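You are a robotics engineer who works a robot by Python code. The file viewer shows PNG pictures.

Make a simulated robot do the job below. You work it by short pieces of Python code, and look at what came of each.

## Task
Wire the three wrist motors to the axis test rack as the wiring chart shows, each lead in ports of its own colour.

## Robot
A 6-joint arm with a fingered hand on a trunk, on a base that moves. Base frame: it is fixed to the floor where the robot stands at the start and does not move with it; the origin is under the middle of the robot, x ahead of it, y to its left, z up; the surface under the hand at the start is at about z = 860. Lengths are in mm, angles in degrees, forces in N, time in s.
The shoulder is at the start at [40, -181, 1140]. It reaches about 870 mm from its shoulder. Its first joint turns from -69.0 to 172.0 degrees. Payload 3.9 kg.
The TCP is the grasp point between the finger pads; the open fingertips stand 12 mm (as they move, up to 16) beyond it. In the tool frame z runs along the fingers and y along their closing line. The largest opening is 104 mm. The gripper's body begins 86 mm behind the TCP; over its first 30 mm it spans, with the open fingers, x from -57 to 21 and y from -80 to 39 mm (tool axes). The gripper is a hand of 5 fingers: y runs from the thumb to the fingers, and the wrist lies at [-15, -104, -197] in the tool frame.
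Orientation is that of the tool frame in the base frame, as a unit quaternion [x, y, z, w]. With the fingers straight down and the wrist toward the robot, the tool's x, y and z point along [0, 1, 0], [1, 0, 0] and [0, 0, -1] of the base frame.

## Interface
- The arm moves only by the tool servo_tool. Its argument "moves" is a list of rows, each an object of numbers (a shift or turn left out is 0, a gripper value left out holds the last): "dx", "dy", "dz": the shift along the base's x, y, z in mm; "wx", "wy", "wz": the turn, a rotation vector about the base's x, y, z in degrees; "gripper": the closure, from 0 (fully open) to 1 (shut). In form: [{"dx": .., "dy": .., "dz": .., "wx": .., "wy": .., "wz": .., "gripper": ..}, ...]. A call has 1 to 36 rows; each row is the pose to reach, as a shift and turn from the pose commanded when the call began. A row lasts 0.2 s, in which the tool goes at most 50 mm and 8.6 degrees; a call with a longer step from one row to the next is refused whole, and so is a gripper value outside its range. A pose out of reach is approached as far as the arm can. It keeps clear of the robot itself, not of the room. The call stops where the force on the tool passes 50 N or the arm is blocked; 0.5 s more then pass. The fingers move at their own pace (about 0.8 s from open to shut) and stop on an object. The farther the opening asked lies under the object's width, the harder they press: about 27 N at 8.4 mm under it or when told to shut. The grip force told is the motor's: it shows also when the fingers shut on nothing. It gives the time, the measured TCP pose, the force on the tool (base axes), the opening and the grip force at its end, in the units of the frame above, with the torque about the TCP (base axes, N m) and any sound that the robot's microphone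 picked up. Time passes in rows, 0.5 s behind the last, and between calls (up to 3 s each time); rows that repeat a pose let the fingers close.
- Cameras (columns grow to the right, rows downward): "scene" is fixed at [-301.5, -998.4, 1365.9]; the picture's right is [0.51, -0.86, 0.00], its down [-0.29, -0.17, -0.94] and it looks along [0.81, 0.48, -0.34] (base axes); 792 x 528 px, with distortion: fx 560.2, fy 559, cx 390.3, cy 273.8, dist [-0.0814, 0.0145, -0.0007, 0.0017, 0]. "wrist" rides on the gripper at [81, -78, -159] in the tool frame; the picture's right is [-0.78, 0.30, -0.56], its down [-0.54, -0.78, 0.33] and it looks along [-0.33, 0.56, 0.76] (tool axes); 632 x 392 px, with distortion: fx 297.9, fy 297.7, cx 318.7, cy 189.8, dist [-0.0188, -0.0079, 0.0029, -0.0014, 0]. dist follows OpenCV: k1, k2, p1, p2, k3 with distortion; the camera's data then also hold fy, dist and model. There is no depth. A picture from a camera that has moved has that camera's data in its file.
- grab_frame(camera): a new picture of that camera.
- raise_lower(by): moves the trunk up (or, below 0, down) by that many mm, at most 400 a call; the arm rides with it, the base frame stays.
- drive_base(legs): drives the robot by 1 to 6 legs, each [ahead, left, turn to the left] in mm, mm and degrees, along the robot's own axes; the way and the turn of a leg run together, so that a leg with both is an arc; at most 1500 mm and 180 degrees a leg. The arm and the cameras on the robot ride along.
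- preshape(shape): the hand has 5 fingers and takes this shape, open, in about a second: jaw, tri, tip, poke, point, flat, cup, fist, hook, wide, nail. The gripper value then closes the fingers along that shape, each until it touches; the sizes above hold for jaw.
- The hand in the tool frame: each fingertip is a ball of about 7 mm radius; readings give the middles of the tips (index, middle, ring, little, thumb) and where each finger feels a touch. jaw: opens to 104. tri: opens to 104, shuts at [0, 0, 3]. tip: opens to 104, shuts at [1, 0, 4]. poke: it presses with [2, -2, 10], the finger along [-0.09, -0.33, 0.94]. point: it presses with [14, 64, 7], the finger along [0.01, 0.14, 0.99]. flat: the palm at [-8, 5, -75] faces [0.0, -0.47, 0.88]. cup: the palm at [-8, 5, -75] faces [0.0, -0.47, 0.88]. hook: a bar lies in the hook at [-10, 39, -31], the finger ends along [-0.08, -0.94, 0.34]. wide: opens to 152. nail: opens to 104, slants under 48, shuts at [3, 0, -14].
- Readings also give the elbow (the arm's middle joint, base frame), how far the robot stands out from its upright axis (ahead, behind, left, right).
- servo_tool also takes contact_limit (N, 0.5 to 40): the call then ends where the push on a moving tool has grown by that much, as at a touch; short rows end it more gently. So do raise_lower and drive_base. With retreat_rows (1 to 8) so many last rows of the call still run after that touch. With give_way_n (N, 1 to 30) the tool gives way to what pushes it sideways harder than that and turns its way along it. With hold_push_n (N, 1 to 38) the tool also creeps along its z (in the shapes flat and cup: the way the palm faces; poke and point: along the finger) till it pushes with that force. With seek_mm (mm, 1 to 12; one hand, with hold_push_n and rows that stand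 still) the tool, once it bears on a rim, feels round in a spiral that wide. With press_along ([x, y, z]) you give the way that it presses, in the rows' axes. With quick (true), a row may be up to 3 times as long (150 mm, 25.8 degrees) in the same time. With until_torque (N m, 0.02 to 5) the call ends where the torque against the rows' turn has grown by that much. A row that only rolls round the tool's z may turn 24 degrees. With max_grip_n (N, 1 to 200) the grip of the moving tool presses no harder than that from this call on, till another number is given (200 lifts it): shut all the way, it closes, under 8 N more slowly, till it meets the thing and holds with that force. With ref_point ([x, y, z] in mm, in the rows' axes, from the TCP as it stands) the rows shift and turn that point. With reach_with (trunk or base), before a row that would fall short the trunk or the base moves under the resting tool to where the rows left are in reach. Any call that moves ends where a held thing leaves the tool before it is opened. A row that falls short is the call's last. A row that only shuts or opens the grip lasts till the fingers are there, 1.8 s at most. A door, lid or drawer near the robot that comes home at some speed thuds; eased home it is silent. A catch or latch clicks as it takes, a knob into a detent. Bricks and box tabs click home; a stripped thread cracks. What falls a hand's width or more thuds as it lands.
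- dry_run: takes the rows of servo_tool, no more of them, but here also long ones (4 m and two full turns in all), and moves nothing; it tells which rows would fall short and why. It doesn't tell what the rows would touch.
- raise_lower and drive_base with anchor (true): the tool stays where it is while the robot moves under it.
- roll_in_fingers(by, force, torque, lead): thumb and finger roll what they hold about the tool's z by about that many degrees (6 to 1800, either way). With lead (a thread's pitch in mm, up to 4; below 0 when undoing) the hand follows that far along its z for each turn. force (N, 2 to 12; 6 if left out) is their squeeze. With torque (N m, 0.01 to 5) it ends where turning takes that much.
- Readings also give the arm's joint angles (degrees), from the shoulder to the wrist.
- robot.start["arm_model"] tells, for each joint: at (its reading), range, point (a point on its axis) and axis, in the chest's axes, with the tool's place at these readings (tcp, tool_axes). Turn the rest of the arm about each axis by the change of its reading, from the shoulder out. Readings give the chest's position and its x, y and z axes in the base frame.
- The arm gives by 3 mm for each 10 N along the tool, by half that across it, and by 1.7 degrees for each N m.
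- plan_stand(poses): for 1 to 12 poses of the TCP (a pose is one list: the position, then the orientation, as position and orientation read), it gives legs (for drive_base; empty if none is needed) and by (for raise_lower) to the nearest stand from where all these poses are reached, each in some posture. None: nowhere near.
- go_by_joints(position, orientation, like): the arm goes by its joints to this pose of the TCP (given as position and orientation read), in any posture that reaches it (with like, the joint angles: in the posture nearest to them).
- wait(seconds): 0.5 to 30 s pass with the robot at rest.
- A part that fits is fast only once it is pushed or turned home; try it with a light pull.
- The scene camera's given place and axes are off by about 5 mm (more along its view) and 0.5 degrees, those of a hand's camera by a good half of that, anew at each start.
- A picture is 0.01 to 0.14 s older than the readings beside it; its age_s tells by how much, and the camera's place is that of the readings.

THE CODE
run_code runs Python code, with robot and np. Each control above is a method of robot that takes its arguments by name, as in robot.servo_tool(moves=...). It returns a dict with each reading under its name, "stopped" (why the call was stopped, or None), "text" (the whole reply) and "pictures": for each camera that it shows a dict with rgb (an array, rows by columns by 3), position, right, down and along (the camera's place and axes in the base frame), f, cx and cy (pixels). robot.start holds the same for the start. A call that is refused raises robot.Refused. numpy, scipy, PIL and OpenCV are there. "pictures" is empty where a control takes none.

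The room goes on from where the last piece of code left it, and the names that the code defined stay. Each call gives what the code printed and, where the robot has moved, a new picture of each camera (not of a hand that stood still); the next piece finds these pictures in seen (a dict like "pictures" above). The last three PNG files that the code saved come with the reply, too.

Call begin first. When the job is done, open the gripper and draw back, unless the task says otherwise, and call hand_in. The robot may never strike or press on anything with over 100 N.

Request:
begin()

```text
The code runs in /workdir/runs/start0.
clock: 0.0
position: [294.8, -414.9, 1245.8]
orientation: [0.707, 0.707, 0.001, -0.001]
force: [0.3, 0.5, 0.2]
wrist_torque: [0.01, 0.02, -0.03]
grip_width: 103.7
grasp_force: 0.2
shape: jaw
fingertips: [[6.0, 57.9, 3.1], [-11.0, 59.2, 3.6], [-28.3, 58.8, -0.1], [-43.1, 57.2, -18.4], [0.6, -58.9, 2.1]]
joint angles: [58.9, 112.1, 0.0, 120.4, 116.4, -92.6, 27.9]
elbow: [-37.5, -488.0, 1241.9]
trunk travel left (down, up): [-248.0, 209.0]
robot x, y, heading: [1.1, -2.4, -0.0]
stands out: [371.0, 284.0, 284.0, 570.0]
chest position: [0.6, -4.2, 1143.2]
chest axes: [[0.9934, 0.0004, -0.115], [0.0, 1.0, 0.0038], [0.115, -0.0038, 0.9934]]
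at 0 s; pictures: scene, wrist
```

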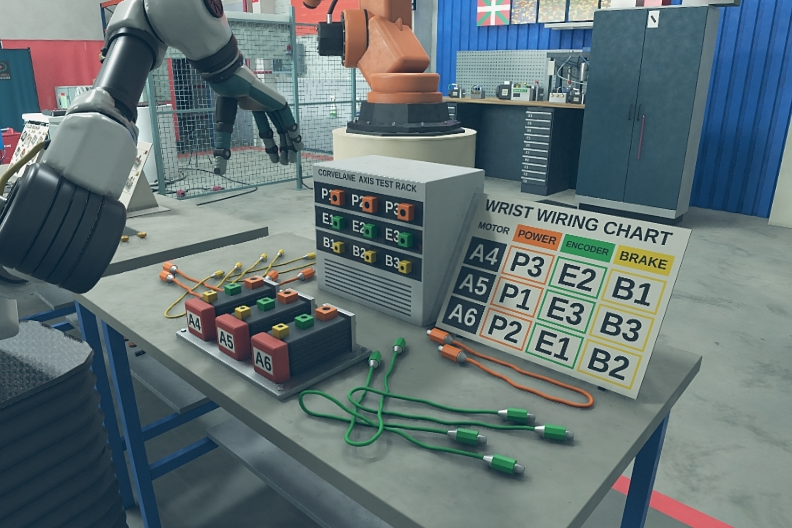

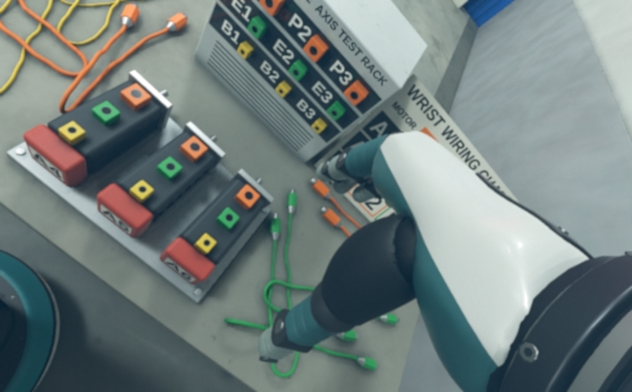

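```python
import numpy as np, cv2, json, os
from PIL import Image
print(robot.start.keys())
for k,v in robot.start.items():
    if k not in('pictures',): print(k, v)
for c,p in robot.start['pictures'].items():
    print(c,{k:v for k,v in p.items() if k!='rgb'})
im=robot.start['pictures']['scene']['rgb']
Image.fromarray(im).crop((140,140,720,500)).resize((1740,1080),Image.LANCZOS).save('s.png')
Image.fromarray(robot.start['pictures']['wrist']['rgb']).resize((1580,980),Image.LANCZOS).save('w.png')
print(os.listdir('.'))
```

```text
dict_keys(['stopped', 'text', 'clock', 'position', 'orientation', 'force', 'wrist_torque', 'grip_width', 'grasp_force', 'shape', 'fingertips', 'joint angles', 'elbow', 'trunk travel left (down, up)', 'robot x, y, heading', 'stands out', 'chest position', 'chest axes', 'pictures', 'arm_model'])
stopped None
text clock: 0.0
position: [294.8, -414.9, 1245.8]
orientation: [0.707, 0.707, 0.001, -0.001]
force: [0.3, 0.5, 0.2]
wrist_torque: [0.01, 0.02, -0.03]
grip_width: 103.7
grasp_force: 0.2
shape: jaw
fingertips: [[6.0, 57.9, 3.1], [-11.0, 59.2, 3.6], [-28.3, 58.8, -0.1], [-43.1, 57.2, -18.4], [0.6, -58.9, 2.1]]
joint angles: [58.9, 112.1, 0.0, 120.4, 116.4, -92.6, 27.9]
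elbow: [-37.5, -488.0, 1241.9]
trunk travel left (down, up): [-248.0, 209.0]
robot x, y, heading: [1.1, -2.4, -0.0]
stands out: [371.0, 284.0, 284.0, 570.0]
chest position: [0.6, -4.2, 1143.2]
chest axes: [[0.9934, 0.0004, -0.115], [0.0, 1.0, 0.0038], [0.115, -0.0038, 0.9934]]
clock 0.0
position [294.8, -414.9, 1245.8]
orientation [0.707, 0.707, 0.001, -0.001]
force [0.3, 0.5, 0.2]
wrist_torque [0.01, 0.02, -0.03]
grip_width 103.7
grasp_force 0.2
shape jaw
fingertips [[6.0, 57.9, 3.1], [-11.0, 59.2, 3.6], [-28.3, 58.8, -0.1], [-43.1, 57.2, -18.4], [0.6, -58.9, 2.1]]
joint angles [58.9, 112.1, 0.0, 120.4, 116.4, -92.6, 27.9]
elbow [-37.5, -488.0, 1241.9]
trunk travel left (down, up) [-248.0, 209.0]
robot x, y, heading [1.1, -2.4, -0.0]
stands out [371.0, 284.0, 284.0, 570.0]
chest position [0.6, -4.2, 1143.2]
chest axes [[0.9934, 0.0004, -0.115], [0.0, 1.0, 0.0038], [0.115, -0.0038, 0.9934]]
arm_model {'at': [58.94, 112.06, 0.0, 120.4, 116.42, -92.62, 27.9], 'range': [[-66.0, 170.0], [-23.0, 147.0], [0.0, 0.0], [2.0, 144.0], [-164.0, 164.0], [-115.0, 115.0], [-172.0, 172.0]], 'point': [[39.8, -107.2, 1.5], [39.8, -176.9, 1.7], [7.8, -268.8, 21.3], [-51.4, -483.2, 92.6], [7.1, -461.3, 172.6], [153.3, -418.7, 324.6], [191.2, -419.0, 284.8]], 'axis': [[-0.0004, -1.0, 0.0038], [-0.5159, -0.003, -0.8566], [0.0, 0.0, 0.0], [-0.7938, 0.3777, 0.4767], [0.608, 0.4712, 0.639], [0.3382, -0.8819, 0.3285], [0.6897, -0.0052, -0.7241]], 'slides': [False, False, False, False, False, False, False], 'tcp': [279.7, -405.0, 140.6], 'tool_axes': [[0.0006, 1.0, -0.0066], [0.9934, 0.0002, 0.1151], [0.1151, -0.0066, -0.9933]]}
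scene {'position': array([-301.5, -998.4, 1365.9]), 'right': array([ 0.5118, -0.8591,  0.    ]), 'down': array([-0.2903, -0.173 , -0.9412]), 'along': array([ 0.8085,  0.4817, -0.3379]), 'f': 560.2, 'cx': 390.3, 'cy': 273.8, 'fy': 559.0, 'dist': array([-0.0814,  0.0145, -0.0007,  0.0017,  0.    ]), 'model': 'radial', 'age_s': 0.094}
wrist {'position': array([ 216.1, -333.1, 1405.2]), 'right': array([ 0.2948, -0.7762,  0.5575]), 'down': array([-0.7765, -0.5345, -0.3335]), 'along': array([ 0.5569, -0.3345, -0.7603]), 'f': 297.9, 'cx': 318.7, 'cy': 189.8, 'fy': 297.7, 'dist': array([-0.0188, -0.0079,  0.0029, -0.0014,  0.    ]), 'model': 'radial', 'age_s': 0.107}
['now.json', '.link', '.new', '.mark', 's.png', 'w.png', '.shown', 'printed.txt', 'pics']
at 0 s; pictures: s.png, w.png
```

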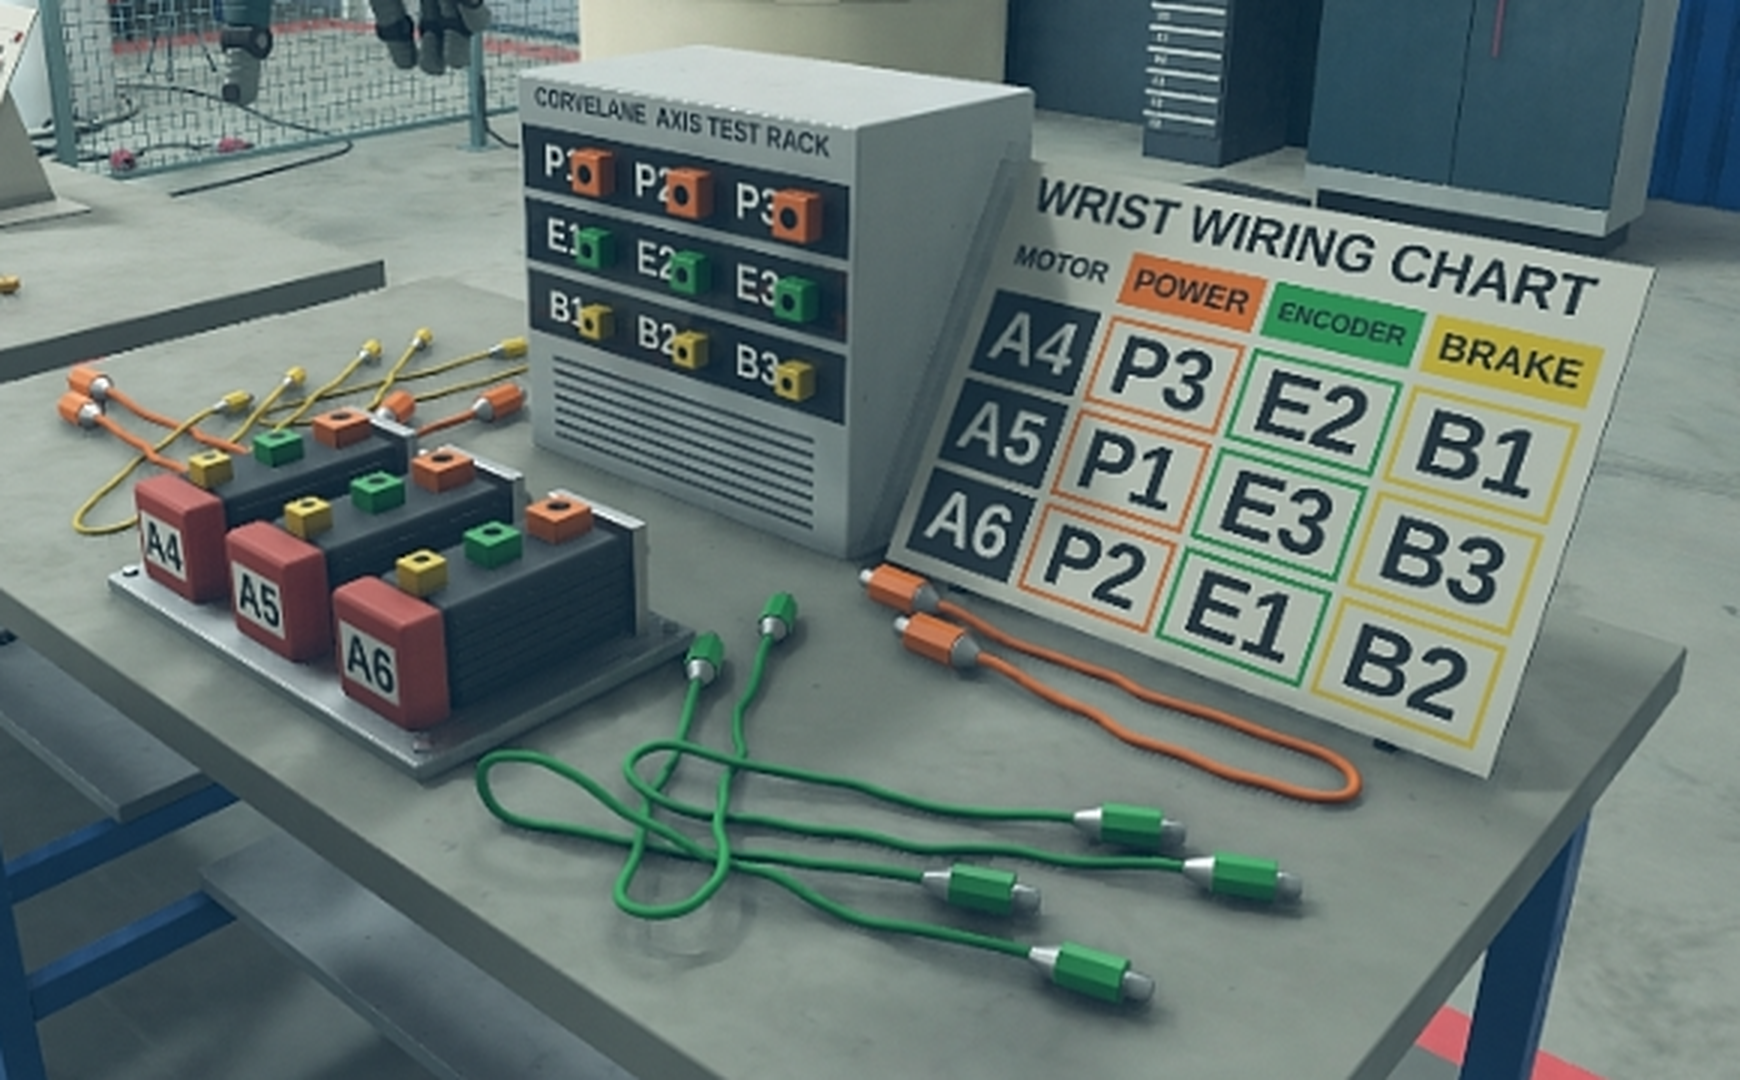

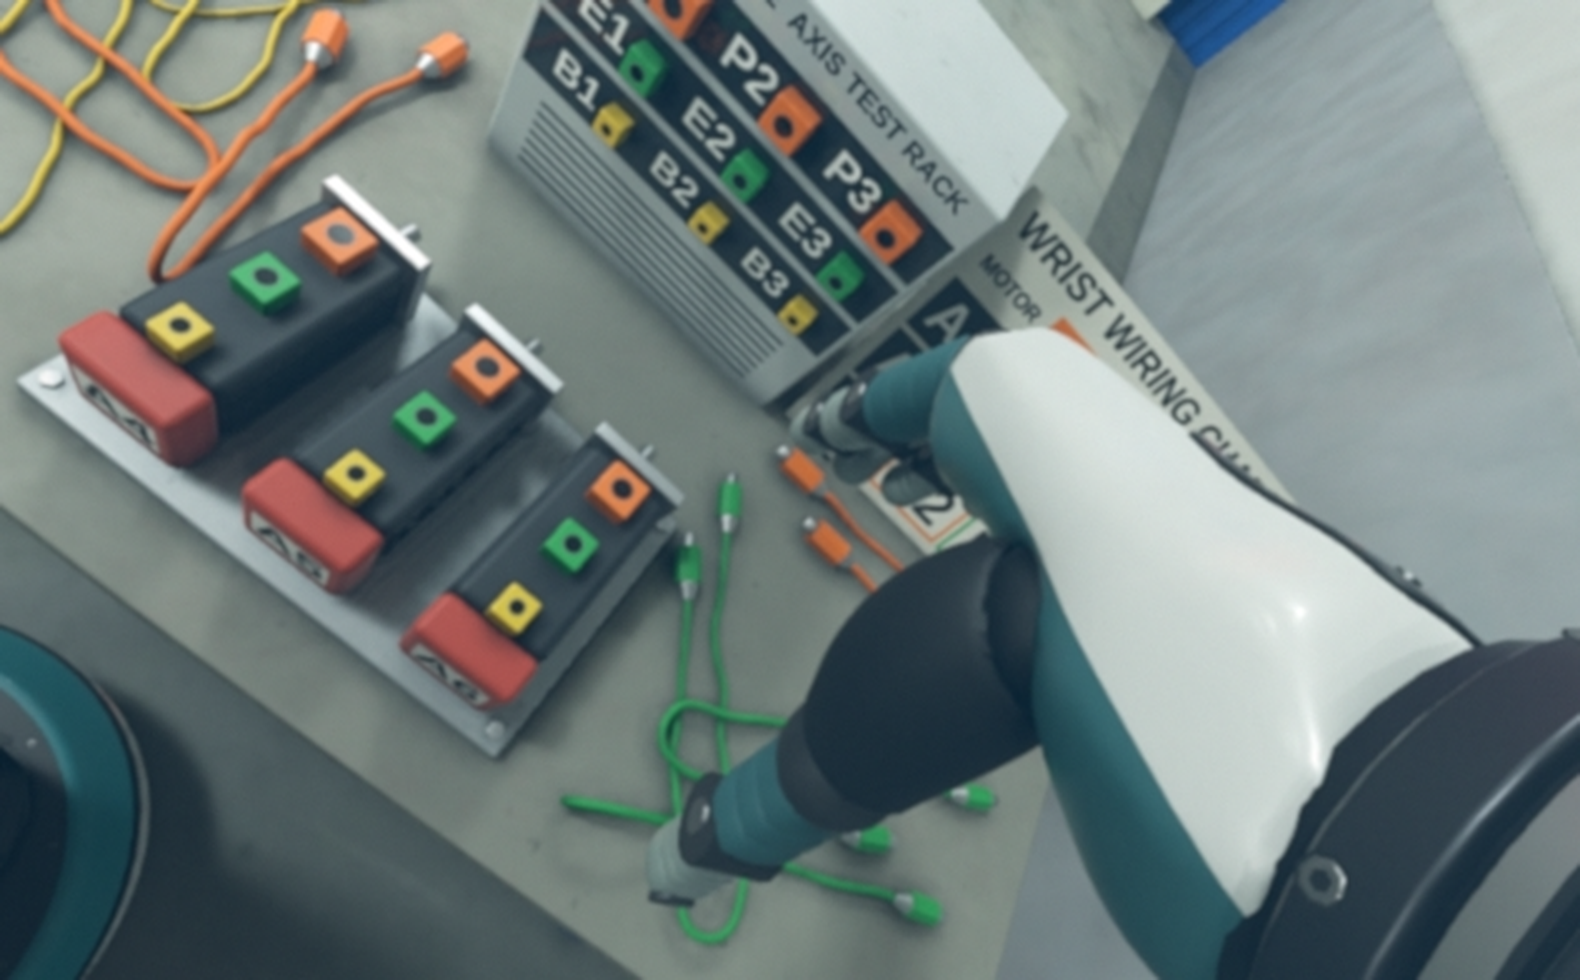

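```python
from scipy.spatial.transform import Rotation as Rot
from scipy.optimize import least_squares
np.set_printoptions(precision=1,suppress=True,linewidth=160)
def Kof(p): return np.array([[p['f'],0,p['cx']],[0,p['fy'],p['cy']],[0,0,1.]])
def Rof(p):
    M=np.array([p['right'],p['down'],p['along']]).T
    u,s,vt=np.linalg.svd(M); return u@vt
def ray(p,uv):
    x=cv2.undistortPointsIter(np.array([[uv]],float),Kof(p),np.array(p['dist']),None,None,(3,50,1e-9))[0,0]
    d=Rof(p)@np.array([x[0],x[1],1]); return np.array(p['position'],float),d/np.linalg.norm(d)
def proj(p,X):
    X=np.atleast_2d(np.array(X,float)); Xc=(X-p['position'])@Rof(p)
    return cv2.projectPoints(Xc,np.zeros(3),np.zeros(3),Kof(p),np.array(p['dist']))[0][:,0]
def onz(p,uv,z):
    o,d=ray(p,uv); return o+d*(z-o[2])/d[2]
def tri(obs):
    A=np.zeros((3,3));b=np.zeros(3)
    for p,uv in obs:
        o,d=ray(p,uv);M=np.eye(3)-np.outer(d,d);A+=M;b+=M@o
    X=np.linalg.solve(A,b)
    return X,[float(np.round(np.linalg.norm(proj(p,X)[0]-uv),1)) for p,uv in obs]
S0=robot.start['pictures']['scene'];W0=robot.start['pictures']['wrist']
def s2(x,y): return np.array([140+(x+.5)/3-.5,140+(y+.5)/3-.5])
def w2(x,y): return np.array([(x+.5)/2.5-.5,(y+.5)/2.5-.5])
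pts={'A4B':((210,456),(180,326)),'A4E':((279,436),(266,276)),'A4P':((342,416),(340,235)),
'A5B':((309,505),(356,473)),'A5E':((378,482),(426,417)),'A5P':((442,459),(487,368)),
'A6B':((422,560),(517,607)),'A6E':((492,533),(573,543)),'A6P':((560,507),(622,489)),
'P2':((680,194),(784,126)),'P3':((789,217),(885,238)),'E1':((585,248),(637,73)),'E2':((680,275),(740,180)),'E3':((787,301),(836,281)),
'B1':((589,323),(607,129)),'B2':((683,351),(703,227)),'B3':((789,381),(793,317)),
'g1':((778,612),(730,495)),'g2':((705,652),(688,563)),'o1':((897,587),(800,470)),'o2':((933,640),(828,541)),'g6':((1092,972),(922,908))}
P0={}
for k,(a,b) in pts.items():
    X,e=tri([(S0,s2(*a)),(W0,w2(*b))]);P0[k]=X;print(k,X,e)
for q in [(0,590),(615,1080),(1685,650),(1290,1080),(440,280),(0,385)]: print(q,onz(S0,s2(*q),860))
```

```text
A4B [ 394.5 -168.1  961.1] [0.5, 1.0]
A4E [ 446.3 -178.2  960.2] [0.3, 0.5]
A4P [ 495.7 -189.3  961.2] [0.2, 0.3]
A5B [ 372.8 -279.4  958.6] [0.4, 0.6]
A5E [ 423.2 -290.2  958.5] [0.4, 0.5]
A5P [ 473.1 -300.8  959.6] [0.4, 0.5]
A6B [ 349.4 -391.9  958.1] [0.5, 0.6]
A6E [ 400.6 -401.9  957.9] [0.6, 0.8]
A6P [ 451.4 -413.3  958.1] [0.2, 0.2]
P2 [ 662.5 -365.8 1107.4] [0.1, 0.2]
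P3 [ 644.6 -463.1 1106. ] [0.1, 0.2]
E1 [ 679.7 -269.1 1051.9] [0.1, 0.1]
E2 [ 663.3 -365.  1049. ] [0.5, 0.6]
E3 [ 644.6 -462.7 1048.7] [0.3, 0.3]
B1 [ 682.6 -268.6  992.7] [0.2, 0.2]
B2 [ 664.2 -365.5  991.4] [0.1, 0.2]
B3 [ 647.9 -462.4  990.2] [0.0, 0.0]
g1 [ 546.9 -513.6  871.4] [0.6, 0.5]
g2 [ 471.  -504.3  873.5] [0.2, 0.2]
o1 [ 611.  -566.7  875. ] [0.1, 0.1]
o2 [ 560.8 -618.   873.6] [1.1, 0.9]
g6 [ 310.3 -814.3  870.1] [1.3, 0.8]
(0, 590) [313.9 -28.3 860. ]
(615, 1080) [ 150.6 -661.6  860. ]
(1685, 650) [  809.6 -1033.2   860. ]
(1290, 1080) [ 294.4 -908.   860. ]
(440, 280) [1079.7  232.5  860. ]
(0, 385) [590.  350.9 860. ]
at 0 s; pictures: none, as the robot has not moved
```

```python
import time,datetime
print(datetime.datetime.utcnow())
cur=robot.start
for sh in ['tri','tip']:
    r=robot.preshape(shape=sh);print(sh,r['fingertips'],r['grip_width'])
    for g in (0.5,0.8):
        r=robot.servo_tool(moves=[{'gripper':g}]*3);print(g,r['fingertips'],r['grip_width'])
    Image.fromarray(np.hstack([cv2.resize(r['pictures']['wrist']['rgb'],None,fx=1.5,fy=1.5,interpolation=cv2.INTER_CUBIC),cv2.resize(r['pictures']['scene']['rgb'][0:196,140:340],None,fx=3,fy=3,interpolation=cv2.INTER_CUBIC)])).save(sh+'.png')
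print(r['text'])
```

```text
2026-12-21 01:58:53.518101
tri [[8.1, 58.3, 2.9], [-9.3, 58.5, 3.7], [-25.7, -6.9, -50.3], [-36.3, -8.5, -55.2], [0.6, -58.9, 2.1]] 102.3
0.5 [[9.5, 33.7, 3.7], [-9.7, 32.7, 3.9], [-25.7, -6.6, -54.6], [-36.9, -7.9, -62.3], [0.2, -32.9, 3.1]] 51.2
0.8 [[8.4, 18.2, 3.9], [-8.5, 18.0, 3.1], [-25.7, -6.6, -54.6], [-36.4, -8.5, -62.3], [-0.3, -18.1, 2.2]] 22.6
Traceback (most recent call last):
  File "code3", line 9, in <module>
    Image.fromarray(np.hstack([cv2.resize(r['pictures']['wrist']['rgb'],None,fx=1.5,fy=1.5,interpolation=cv2.INTER_CUBIC),cv2.resize(r['pictures']['scene']['rgb'][0:196,140:340],None,fx=3,fy=3,interpolation=cv2.INTER_CUBIC)])).save(sh+'.png')
                                          ~~~~~~~~~~~~~^^^^^^^^^
KeyError: 'wrist'
at 4 s; pictures: scene, wrist
```

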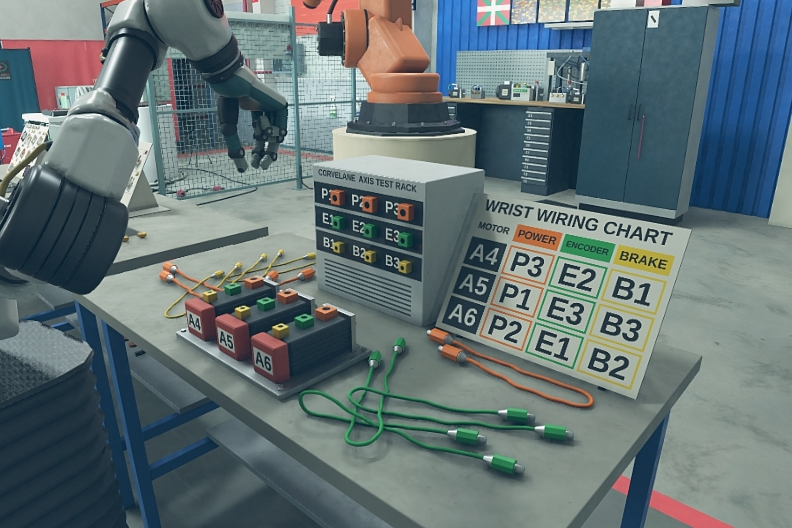

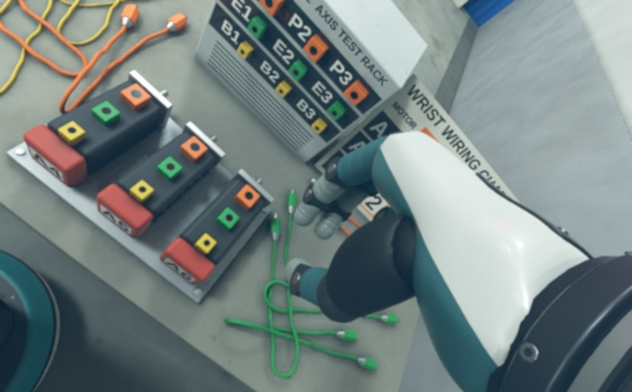

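```python
print(r['text'], r['pictures'].keys())
def grab(c):
    g=robot.grab_frame(camera=c); return g['pictures'][c]
def both(name):
    w=grab('wrist');s=grab('scene')
    Image.fromarray(np.hstack([cv2.resize(w['rgb'][100:392,200:500],None,fx=3,fy=3,interpolation=cv2.INTER_CUBIC),cv2.resize(s['rgb'][40:186,190:320],None,fx=6,fy=6,interpolation=cv2.INTER_CUBIC)])).save(name+'.png')
both('tri')
r=robot.preshape(shape='tip');print(r['fingertips'],r['grip_width'])
for g in (0.5,0.8):
    r=robot.servo_tool(moves=[{'gripper':g}]*3);print(g,r['fingertips'],r['grip_width'])
both('tip')
g=robot.grab_frame(camera='wrist');print(g.keys(),g['text'])
```

```text
clock: 4.4
position: [295.0, -415.1, 1245.5]
orientation: [0.707, 0.707, 0.001, -0.001]
force: [-0.8, 0.2, 0.1]
mean force: [-0.04, 0.17, 0.13]
wrist_torque: [0.0, -0.01, 0.04]
grip_width: 22.6
grasp_force: 0.1
shape: tri
fingertips: [[8.4, 18.2, 3.9], [-8.5, 18.0, 3.1], [-25.7, -6.6, -54.6], [-36.4, -8.5, -62.3], [-0.3, -18.1, 2.2]]
joint angles: [59.1, 111.7, 0.0, 120.4, 116.2, -92.9, 28.0]
elbow: [-38.7, -489.3, 1235.8]
joints allow a turn about the tool's z of: [60.0, -70.0]
trunk travel left (down, up): [-248.0, 209.0]
robot x, y, heading: [1.1, -2.4, -0.0]
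stands out: [352.0, 284.0, 284.0, 571.0]
chest position: [0.6, -4.2, 1143.2]
chest axes: [[0.9934, 0.0004, -0.115], [0.0, 1.0, 0.0039], [0.115, -0.0038, 0.9934]] dict_keys([])
[[1.2, 57.7, 2.7], [-9.0, -3.8, -44.2], [-25.7, -6.6, -54.6], [-36.4, -8.5, -62.3], [0.4, -59.1, 2.1]] 91.4
0.5 [[0.7, 33.5, 4.1], [-9.3, -3.9, -47.4], [-25.7, -6.6, -54.6], [-35.6, -8.1, -60.9], [-0.1, -33.7, 2.5]] 51.0
0.8 [[1.1, 17.5, 4.3], [-9.3, -3.9, -47.4], [-25.7, -6.6, -54.6], [-37.3, -8.4, -62.1], [0.7, -17.8, 4.0]] 21.6
dict_keys(['stopped', 'text', 'taken', 'pictures']) taken
at 9 s; pictures: scene, wrist, tri.png, tip.png
```

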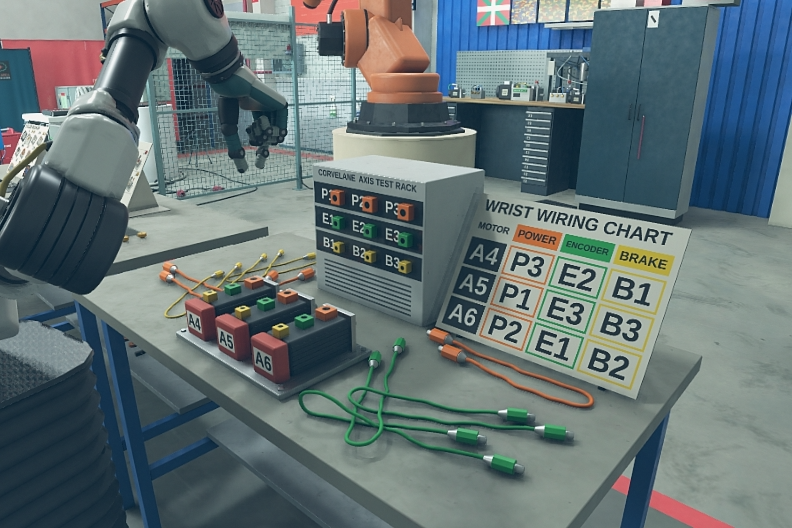

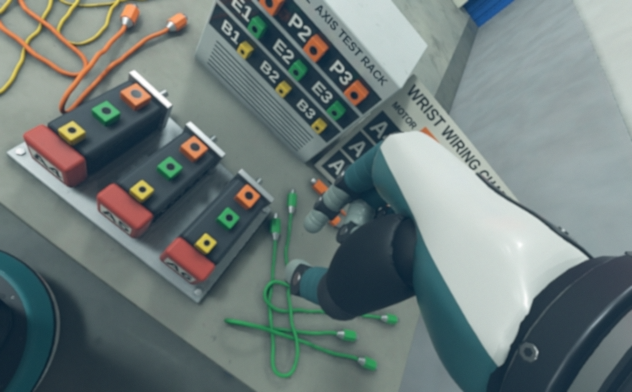

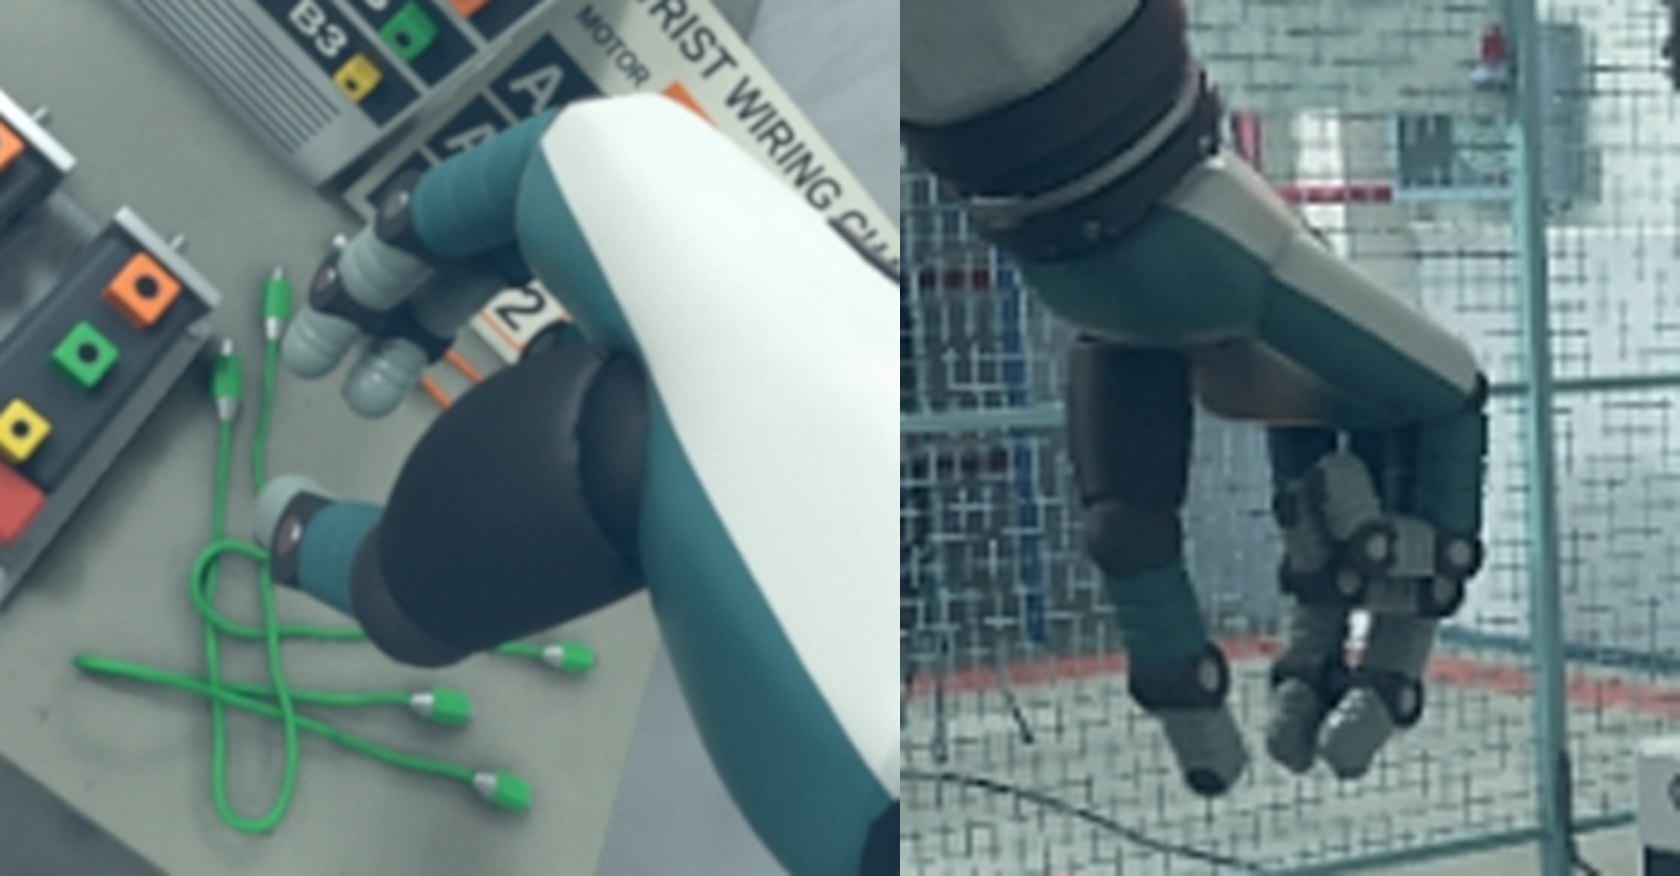

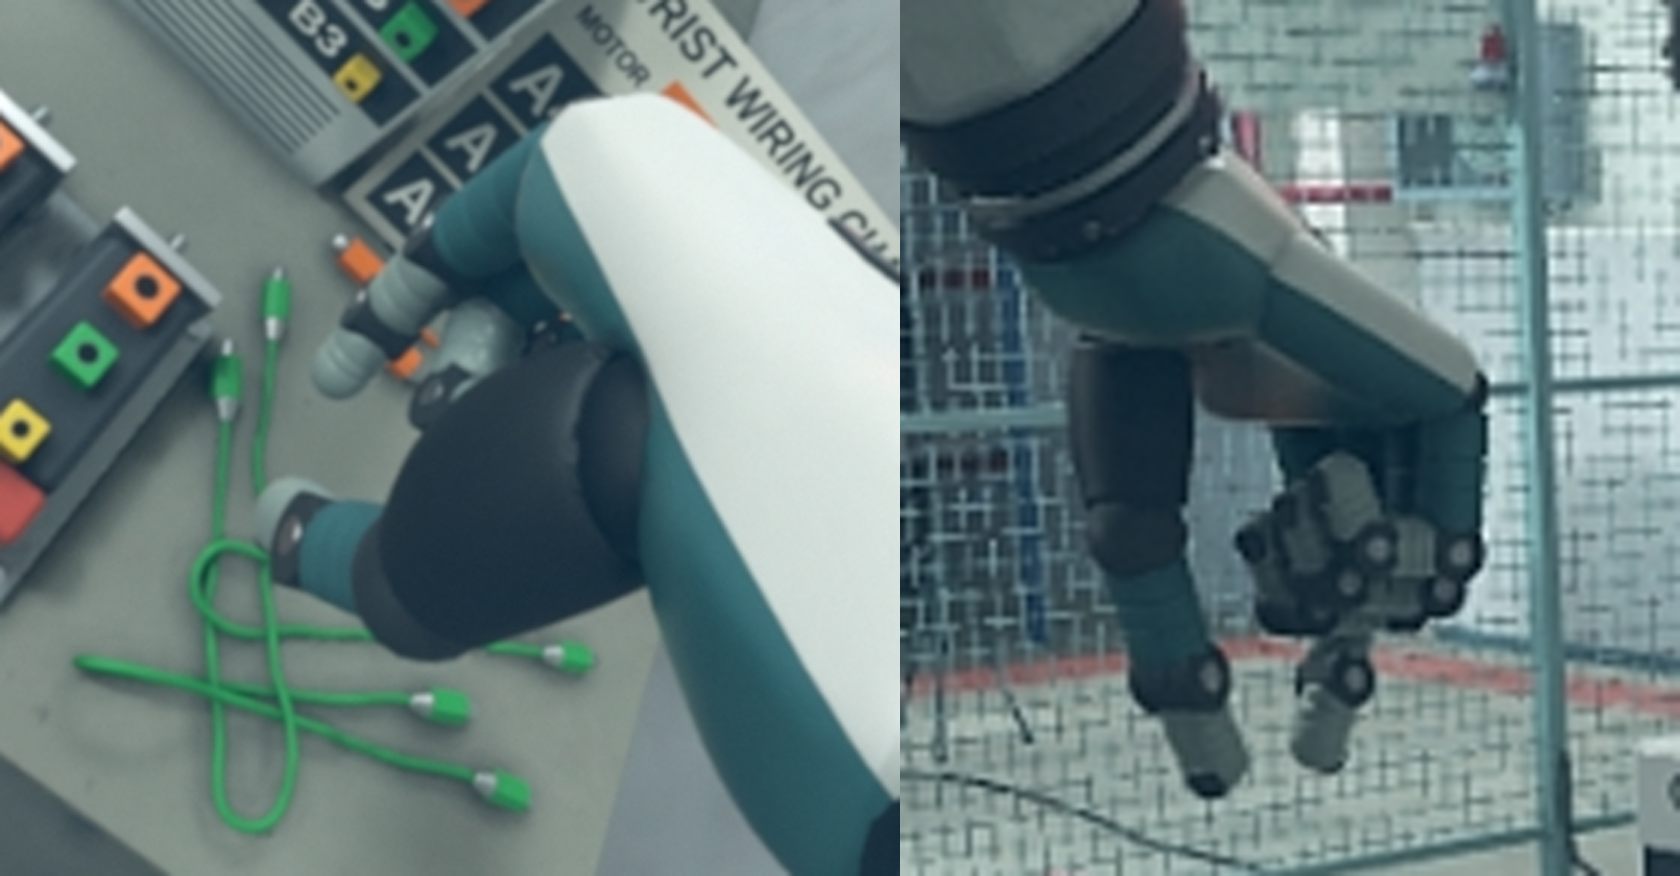

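```python
AM=robot.start['arm_model']
AT=np.array(AM['at']);RG=np.array(AM['range']);PT=np.array(AM['point']);AX=np.array(AM['axis'])
T0=np.eye(4);u_,s_,vt_=np.linalg.svd(np.array(AM['tool_axes']).T);T0[:3,:3]=u_@vt_;T0[:3,3]=AM['tcp']
JI=[0,1,3,4,5,6]
for i in JI: AX[i]/=np.linalg.norm(AX[i])
def rodr(a,t):
    K=np.array([[0,-a[2],a[1]],[a[2],0,-a[0]],[-a[1],a[0],0]]);return np.eye(3)+np.sin(t)*K+(1-np.cos(t))*K@K
def fk(q,C=None,full=False):
    T=np.eye(4) if C is None else C.copy(); ps=[];axs=[]
    for i in JI:
        ps.append(T[:3,:3]@PT[i]+T[:3,3]);axs.append(T[:3,:3]@AX[i])
        R=rodr(AX[i],np.radians(q[i]-AT[i]));E=np.eye(4);E[:3,:3]=R;E[:3,3]=PT[i]-R@PT[i];T=T@E
    T=T@T0
    return (T,np.array(ps),np.array(axs)) if full else T
def chest(r):
    C=np.eye(4);u,s,vt=np.linalg.svd(np.array(r['chest axes']).T);C[:3,:3]=u@vt;C[:3,3]=r['chest position'];return C
def ik(p,R,C,q0,it=60):
    q=np.array(q0,float)
    for k in range(it):
        T,ps,axs=fk(q,C,True)
        e=np.r_[p-T[:3,3],200*Rot.from_matrix(R@T[:3,:3].T).as_rotvec()]
        if np.linalg.norm(e)<0.3: break
        J=np.vstack([np.cross(axs,T[:3,3]-ps).T,200*axs.T])
        dq=J.T@np.linalg.solve(J@J.T+100*np.eye(6),e)
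        m=np.abs(dq).max()
        if m>0.4:dq*=0.4/m
        q[JI]+=np.degrees(dq);q=np.clip(q,RG[:,0],RG[:,1])
    return q,np.linalg.norm(e)
def margin(q): return np.min(np.minimum(q-RG[:,0],RG[:,1]-q)[JI])
rng=np.random.default_rng(0)
def ikall(p,R,C,n=14):
    out=[]
    for k in range(n):
        q0=rng.uniform(RG[:,0],RG[:,1]) if k else np.array(st['joint angles'])
        q,e=ik(p,R,C,q0)
        if e<1 and not any(np.abs(q-o).max()<3 for o in out): out.append(q)
    return out
st=r
def upd(r):
    global st
    if 'position' in r: st=r
    return r
def P(): return np.array(st['position'],float)
def RR(): return Rot.from_quat(st['orientation']).as_matrix()
def brief(r=None):
    r=r or st
    print('p',r['position'],'F',r.get('mean force',r['force']),'T',r['wrist_torque'],'w',r['grip_width'],'gf',r['grasp_force'],'q',r['joint angles'],'STOP:'+str(r['stopped']) if r['stopped'] else '')
    known=('clock','position','orientation','force','mean force','wrist_torque','grip_width','grasp_force','shape','fingertips','joint angles','elbow','joints allow','trunk travel','robot x','stands out','chest')
    for l in r['text'].split('\n'):
        if not l.startswith(known): print('   >',l)
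def rows_to(p,R,p0=None,R0=None,step=40,ang=7.5,n=None):
    p0=P() if p0 is None else p0;R0=RR() if R0 is None else R0
    d=np.array(p,float)-p0;w=np.degrees(Rot.from_matrix(R@R0.T).as_rotvec())
    n=n or max(1,int(np.ceil(max(np.linalg.norm(d)/step,np.linalg.norm(w)/ang))))
    return [dict(zip(('dx','dy','dz','wx','wy','wz'),map(float,np.r_[d,w]*(i+1)/n))) for i in range(n)]
def goto(p,R=None,step=35,ang=7,g=None,hold=1,quiet=False,**kw):
    R=RR() if R is None else R
    for it in range(6):
        rows=rows_to(p,R,step=step,ang=ang);last=len(rows)<=36-hold
        rows=rows[:36-hold]
        if last: rows+= [dict(rows[-1]) for _ in range(hold)]
        if g is not None:
            for x in rows:x['gripper']=g
        r=upd(robot.servo_tool(moves=rows,**kw))
        if last or r['stopped']:break
    if not quiet or r['stopped']: brief()
    return r
def dry(p,R):
    d=robot.dry_run(moves=rows_to(p,R,step=60,ang=10)[:36]);return d['text']
a_=np.radians(-11.2);U=np.array([np.cos(a_),np.sin(a_),0]);V=np.array([-np.sin(a_),np.cos(a_),0]);Z=np.array([0,0,1.])
def uvz(X): X=np.array(X);return np.stack([X@U,X@V,X@Z],-1)
def xyz(u,v,z): return u*U+v*V+z*Z
for k,X in P0.items(): print(k,uvz(X))
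for q in [(0,590),(615,1080),(1685,650),(1290,1080),(440,280),(0,385)]: print(q,uvz(onz(S0,s2(*q),860)))
print(fk(st['joint angles'],chest(st))[:3,3],st['position'])
print(ikall(P(),RR(),chest(st),30))
T,ps,axs=fk(AT,None,True);print(ps,[np.linalg.norm(ps[i+1]-ps[i]) for i in range(5)])
print((ps-T[:3,3])@T[:3,:3])
```

```text
A4B [419.6 -88.3 961.1]
A4E [472.4 -88.1 960.2]
A4P [523.  -89.4 961.2]
A5B [ 420.  -201.7  958.6]
A5E [ 471.5 -202.4  958.5]
A5P [ 522.5 -203.2  959.6]
A6B [ 418.9 -316.5  958.1]
A6E [ 471.  -316.5  957.9]
A6P [ 523.1 -317.7  958.1]
P2 [ 721.  -230.1 1107.4]
P3 [ 722.3 -329.1 1106. ]
E1 [ 719.  -132.  1051.9]
E2 [ 721.5 -229.2 1049. ]
E3 [ 722.2 -328.6 1048.7]
B1 [ 721.8 -130.9  992.7]
B2 [ 722.5 -229.5  991.4]
B3 [ 725.4 -327.8  990.2]
g1 [ 636.2 -397.6  871.4]
g2 [ 560.  -403.2  873.5]
o1 [ 709.4 -437.3  875. ]
o2 [ 670.2 -497.3  873.6]
g6 [ 462.5 -738.6  870.1]
(0, 590) [313.4  33.2 860. ]
(615, 1080) [ 276.2 -619.7  860. ]
(1685, 650) [ 994.9 -856.3  860. ]
(1290, 1080) [ 465.2 -833.6  860. ]
(440, 280) [1014.   437.7  860. ]
(0, 385) [510.6 458.8 860. ]
[ 294.9 -410.  1248.8] [295.0, -415.1, 1245.5]
[array([ 62.2, 106.2,   0. , 120.3, 113.3, -98.1,  29.4])]
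[[  39.8 -107.2    1.5]
 [  39.8 -176.9    1.7]
 [ -51.4 -483.2   92.6]
 [   7.1 -461.3  172.6]
 [ 153.3 -418.7  324.6]
 [ 191.2 -419.   284.8]] [np.float64(69.70028694345527), np.float64(332.26486422732086), np.float64(101.49807879955166), np.float64(215.15854619326655), np.float64(54.959439589573684)]
[[ 298.6 -254.3  108.6]
 [ 228.9 -254.3  108.9]
 [ -78.1 -334.4   10.1]
 [ -56.7 -267.1  -62.8]
 [ -15.  -104.4 -197.2]
 [ -15.   -71.3 -153.3]]
at 9 s; pictures: none, as the robot has not moved
```

```python
def camT(w,r):
    R=Rot.from_quat(r['orientation']).as_matrix()
    return R.T@(w['position']-np.array(r['position'])),R.T@Rof(w)
w=grab('wrist');CP,CR=camT(w,st);print(CP);print(np.round(CR,4).tolist())
WK={k:w[k] for k in('f','fy','cx','cy','dist')}
def virt(p,R):
    M=R@CR;return dict(WK,position=p+R@CP,right=M[:,0],down=M[:,1],along=M[:,2])
def look_pose(cam,target,roll,pix=(190,190)):
    d=np.array(target,float)-cam;d/=np.linalg.norm(d)
    dt=CR@np.array([(pix[0]-WK['cx'])/WK['f'],(pix[1]-WK['cy'])/WK['fy'],1]);dt/=np.linalg.norm(dt)
    R0=np.array([[0,1,0],[1,0,0],[0,0,-1.]]).T
    a=R0@dt;ax=np.cross(a,d);R=rodr(ax/np.linalg.norm(ax),np.arccos(a@d))@R0
    R=rodr(d,np.radians(roll))@R
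    return cam-R@CP,R
C=chest(st)
for cam,tg in [((520,-600,1330),(560,-620,860)),((480,-350,1330),(560,-350,860)),((480,-100,1330),(600,-50,860)),((480,150,1330),(600,200,860))]:
    print(cam)
    for roll in range(-60,61,30):
        p,R=look_pose(xyz(*cam),xyz(*tg),roll)
        q,e=ik(p,R,C,st['joint angles']);print('  ',roll,uvz(p),q,round(e,1),round(margin(q)))
```

```text
[  82.1  -78.7 -159.2]
[[-0.7751, -0.5351, -0.3359], [0.2947, -0.7765, 0.557], [-0.5589, 0.3328, 0.7596]]
(520, -600, 1330)
   -60 [ 615.1 -625.6 1161. ] [ -30.1  136.5    0.    37.1  154.8  -76.8 -100.4] 80.1 9
   -30 [ 595.2 -663.3 1160.9] [124.4  41.7   0.    4.8 -10.7 -97.8 -91.8] 111.8 3
   0 [ 559.2 -686.1 1158.8] [126.3  45.6   0.    5.5 -13.8 -92.3 -64. ] 93.1 4
   30 [ 516.7 -687.8 1155.3] [-38.  131.    0.   13.4 154.3 -78.8 -27.9] 69.3 10
   60 [ 479.2 -668.  1151.2] [-30.4 126.1   0.   20.6 137.3 -84.    9.9] 1.7 19
(480, -350, 1330)
   -60 [ 589.1 -367.8 1168.6] [-20.4 147.    0.   60.6 164.  -76.  -76.7] 33.2 0
   -30 [ 569.7 -405.6 1165.3] [-12.9 143.1   0.   68.1 155.8 -68.8 -45.4] 0.1 4
   0 [ 534.2 -428.6 1159.3] [  1.4 132.7   0.   83.7 133.  -65.7  -4.5] 0.0 14
   30 [ 492.2 -430.4 1152.1] [ 20.  117.4   0.   99.9 107.1 -78.9  39.9] 0.0 30
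   60 [ 454.9 -410.8 1145.8] [  54.3   79.     0.   112.8   77.8 -115.    77. ] 66.3 0
(480, -100, 1330)
   -60 [ 602.1  -99.2 1177.2] [-17.5 147.    0.   86.5 164.  -49.5 -72.4] 247.5 0
   -30 [ 584.2 -136.9 1168.6] [-13.  147.    0.   92.2 164.  -41.5 -39.7] 169.7 0
   0 [ 550.  -159.9 1157.4] [ -5.8 147.    0.  103.1 164.  -34.8  -0.6] 100.3 0
   30 [ 508.8 -161.9 1146.7] [  1.4 147.    0.  114.1 164.  -34.1  39.5] 101.5 0
   60 [ 471.6 -142.5 1139.3] [  5.7 147.    0.  122.5 164.  -33.5  68.5] 115.7 0
(480, 150, 1330)
   -60 [ 602.1  150.8 1177.2] [-24.2 147.    0.   98.2 164.  -27.9 -99.5] 497.1 0
   -30 [ 584.2  113.1 1168.6] [-21.5 147.    0.  101.7 164.  -17.9 -77.6] 445.0 0
   0 [ 550.    90.1 1157.4] [-13.4 147.    0.  100.7  20.   31.  171.5] 216.9 0
   30 [ 508.8   88.1 1146.7] [ -3.5 147.    0.  116.9  24.6  18.3 172. ] 179.0 0
   60 [ 471.6  107.5 1139.3] [  7.  147.    0.  131.3  55.4  18.  172. ] 235.3 0
at 9 s; pictures: none, as the robot has not moved
```

```python
VIEWS=[]
def snap(tag=''):
    w=grab('wrist');w['tag']=tag;w['tcp']=P();w['R']=RR();VIEWS.append(w);return w
def show(p,name,box=None,s=2.5,marks=None):
    im=p['rgb'];x0,y0,x1,y1=box or (0,0,im.shape[1],im.shape[0])
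    big=np.array(Image.fromarray(im).crop((x0,y0,x1,y1)).resize((int((x1-x0)*s),int((y1-y0)*s)),Image.LANCZOS))
    for m in (marks if marks is not None else []):
        cv2.drawMarker(big,(int(round((m[0]-x0+.5)*s-.5)),int(round((m[1]-y0+.5)*s-.5))),(255,0,255),cv2.MARKER_CROSS,14,1)
    if name: Image.fromarray(big).save(name+'.png')
    return big
TR=[(st['trunk travel left (down, up)'],st['chest position'],st['chest axes'][0])]
for i in range(2):
    upd(robot.raise_lower(by=100));brief();TR.append((st['trunk travel left (down, up)'],st['chest position'],st['chest axes'][0]))
print(TR)
C=chest(st)
for cam,tg in [((480,-600,1330),(560,-620,860)),((480,-350,1330),(560,-350,860))]:
    print(cam)
    for roll in range(-60,61,30):
        p,R=look_pose(xyz(*cam),xyz(*tg),roll)
        q,e=ik(p,R,C,st['joint angles']);print('  ',roll,uvz(p),q,round(e,1),round(margin(q)))
```

```text
p [295.0, -415.5, 1346.2] F [-0.4, 0.4, 0.3] T [0.01, -0.02, -0.01] w 21.6 gf 0.0 q [47.4, 116.2, 0.0, 119.3, 117.1, -85.2, 26.0] 
p [295.1, -415.4, 1445.9] F [1.0, -0.2, 1.1] T [-0.02, 0.05, -0.01] w 21.6 gf 0.0 q [42.7, 118.3, 0.0, 118.6, 117.8, -81.9, 25.1] 
[([-248.0, 209.0], [0.6, -4.2, 1143.2], [0.9934, 0.0004, -0.115]), ([-348.0, 109.0], [-21.0, -5.4, 1243.6], [0.9995, 0.0002, -0.0324]), ([-448.0, 9.0], [-30.0, -5.8, 1344.9], [1.0, 0.0, -0.0001])]
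(480, -600, 1330)
   -60 [ 588.8 -625.6 1169.5] [  74.6   47.4    0.    34.1   26.5 -104.2 -106. ] 58.4 11
   -30 [ 569.  -663.3 1167.7] [ 75.   50.6   0.   31.8  27.4 -98.5 -82.8] 71.7 17
   0 [ 533.3 -686.1 1162.6] [ 95.1  52.9   0.    3.3  11.5 -79.7 -62.1] 53.3 1
   30 [ 491.2 -687.7 1155.5] [ 69.6  61.2   0.   28.5  28.6 -85.7 -21.7] 0.2 26
   60 [ 454.2 -667.9 1148.4] [ 16.1  80.8   0.   66.5  67.7 -82.   37.4] 30.0 33
(480, -350, 1330)
   -60 [ 589.1 -367.8 1168.6] [-43.8 146.4   0.   71.5 164.  -49.4 -82. ] 32.1 0
   -30 [ 569.7 -405.6 1165.3] [  45.9   45.4    0.    84.1   49.  -110.6  -32.1] 0.2 4
   0 [ 534.2 -428.6 1159.3] [  30.7   59.8    0.    95.3   58.7 -100.2    4.1] 0.0 15
   30 [ 492.2 -430.4 1152.1] [ 14.2  74.1   0.  107.3  66.1 -91.8  45.5] 22.8 23
   60 [ 454.9 -410.8 1145.8] [  16.8   65.7    0.   116.2   59.7 -113.1   80.9] 53.7 2
at 12 s; pictures: scene, wrist
```

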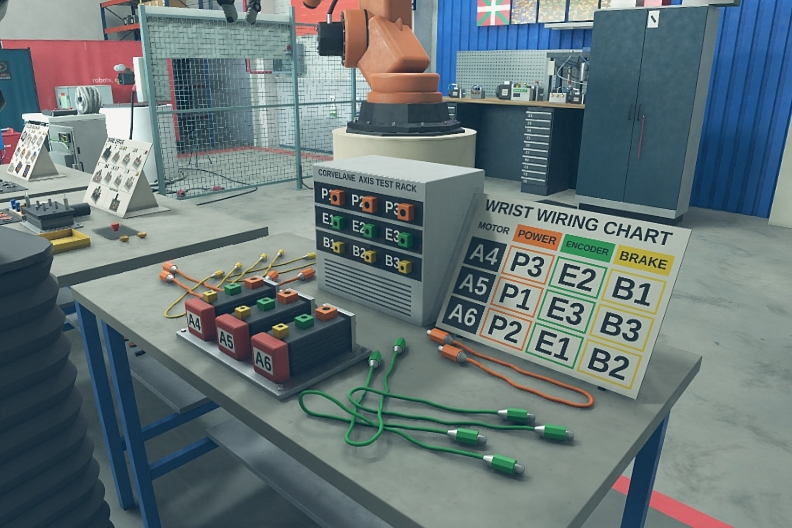

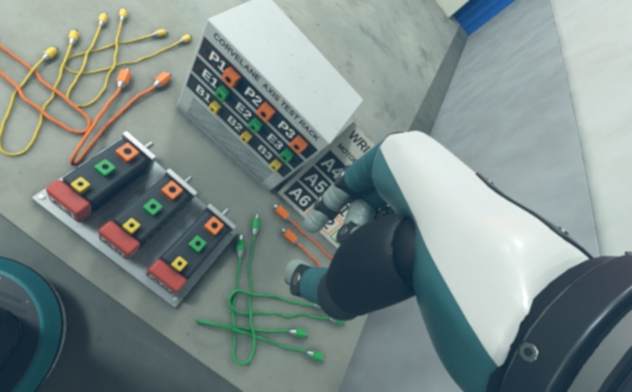

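```python
S1=grab('scene');W1=snap('high')
show(S1,'s',(40,140,440,440),4);show(W1,'w',(0,0,400,392),3.5)
```

```text
at 12 s; pictures: s.png, w.png
```

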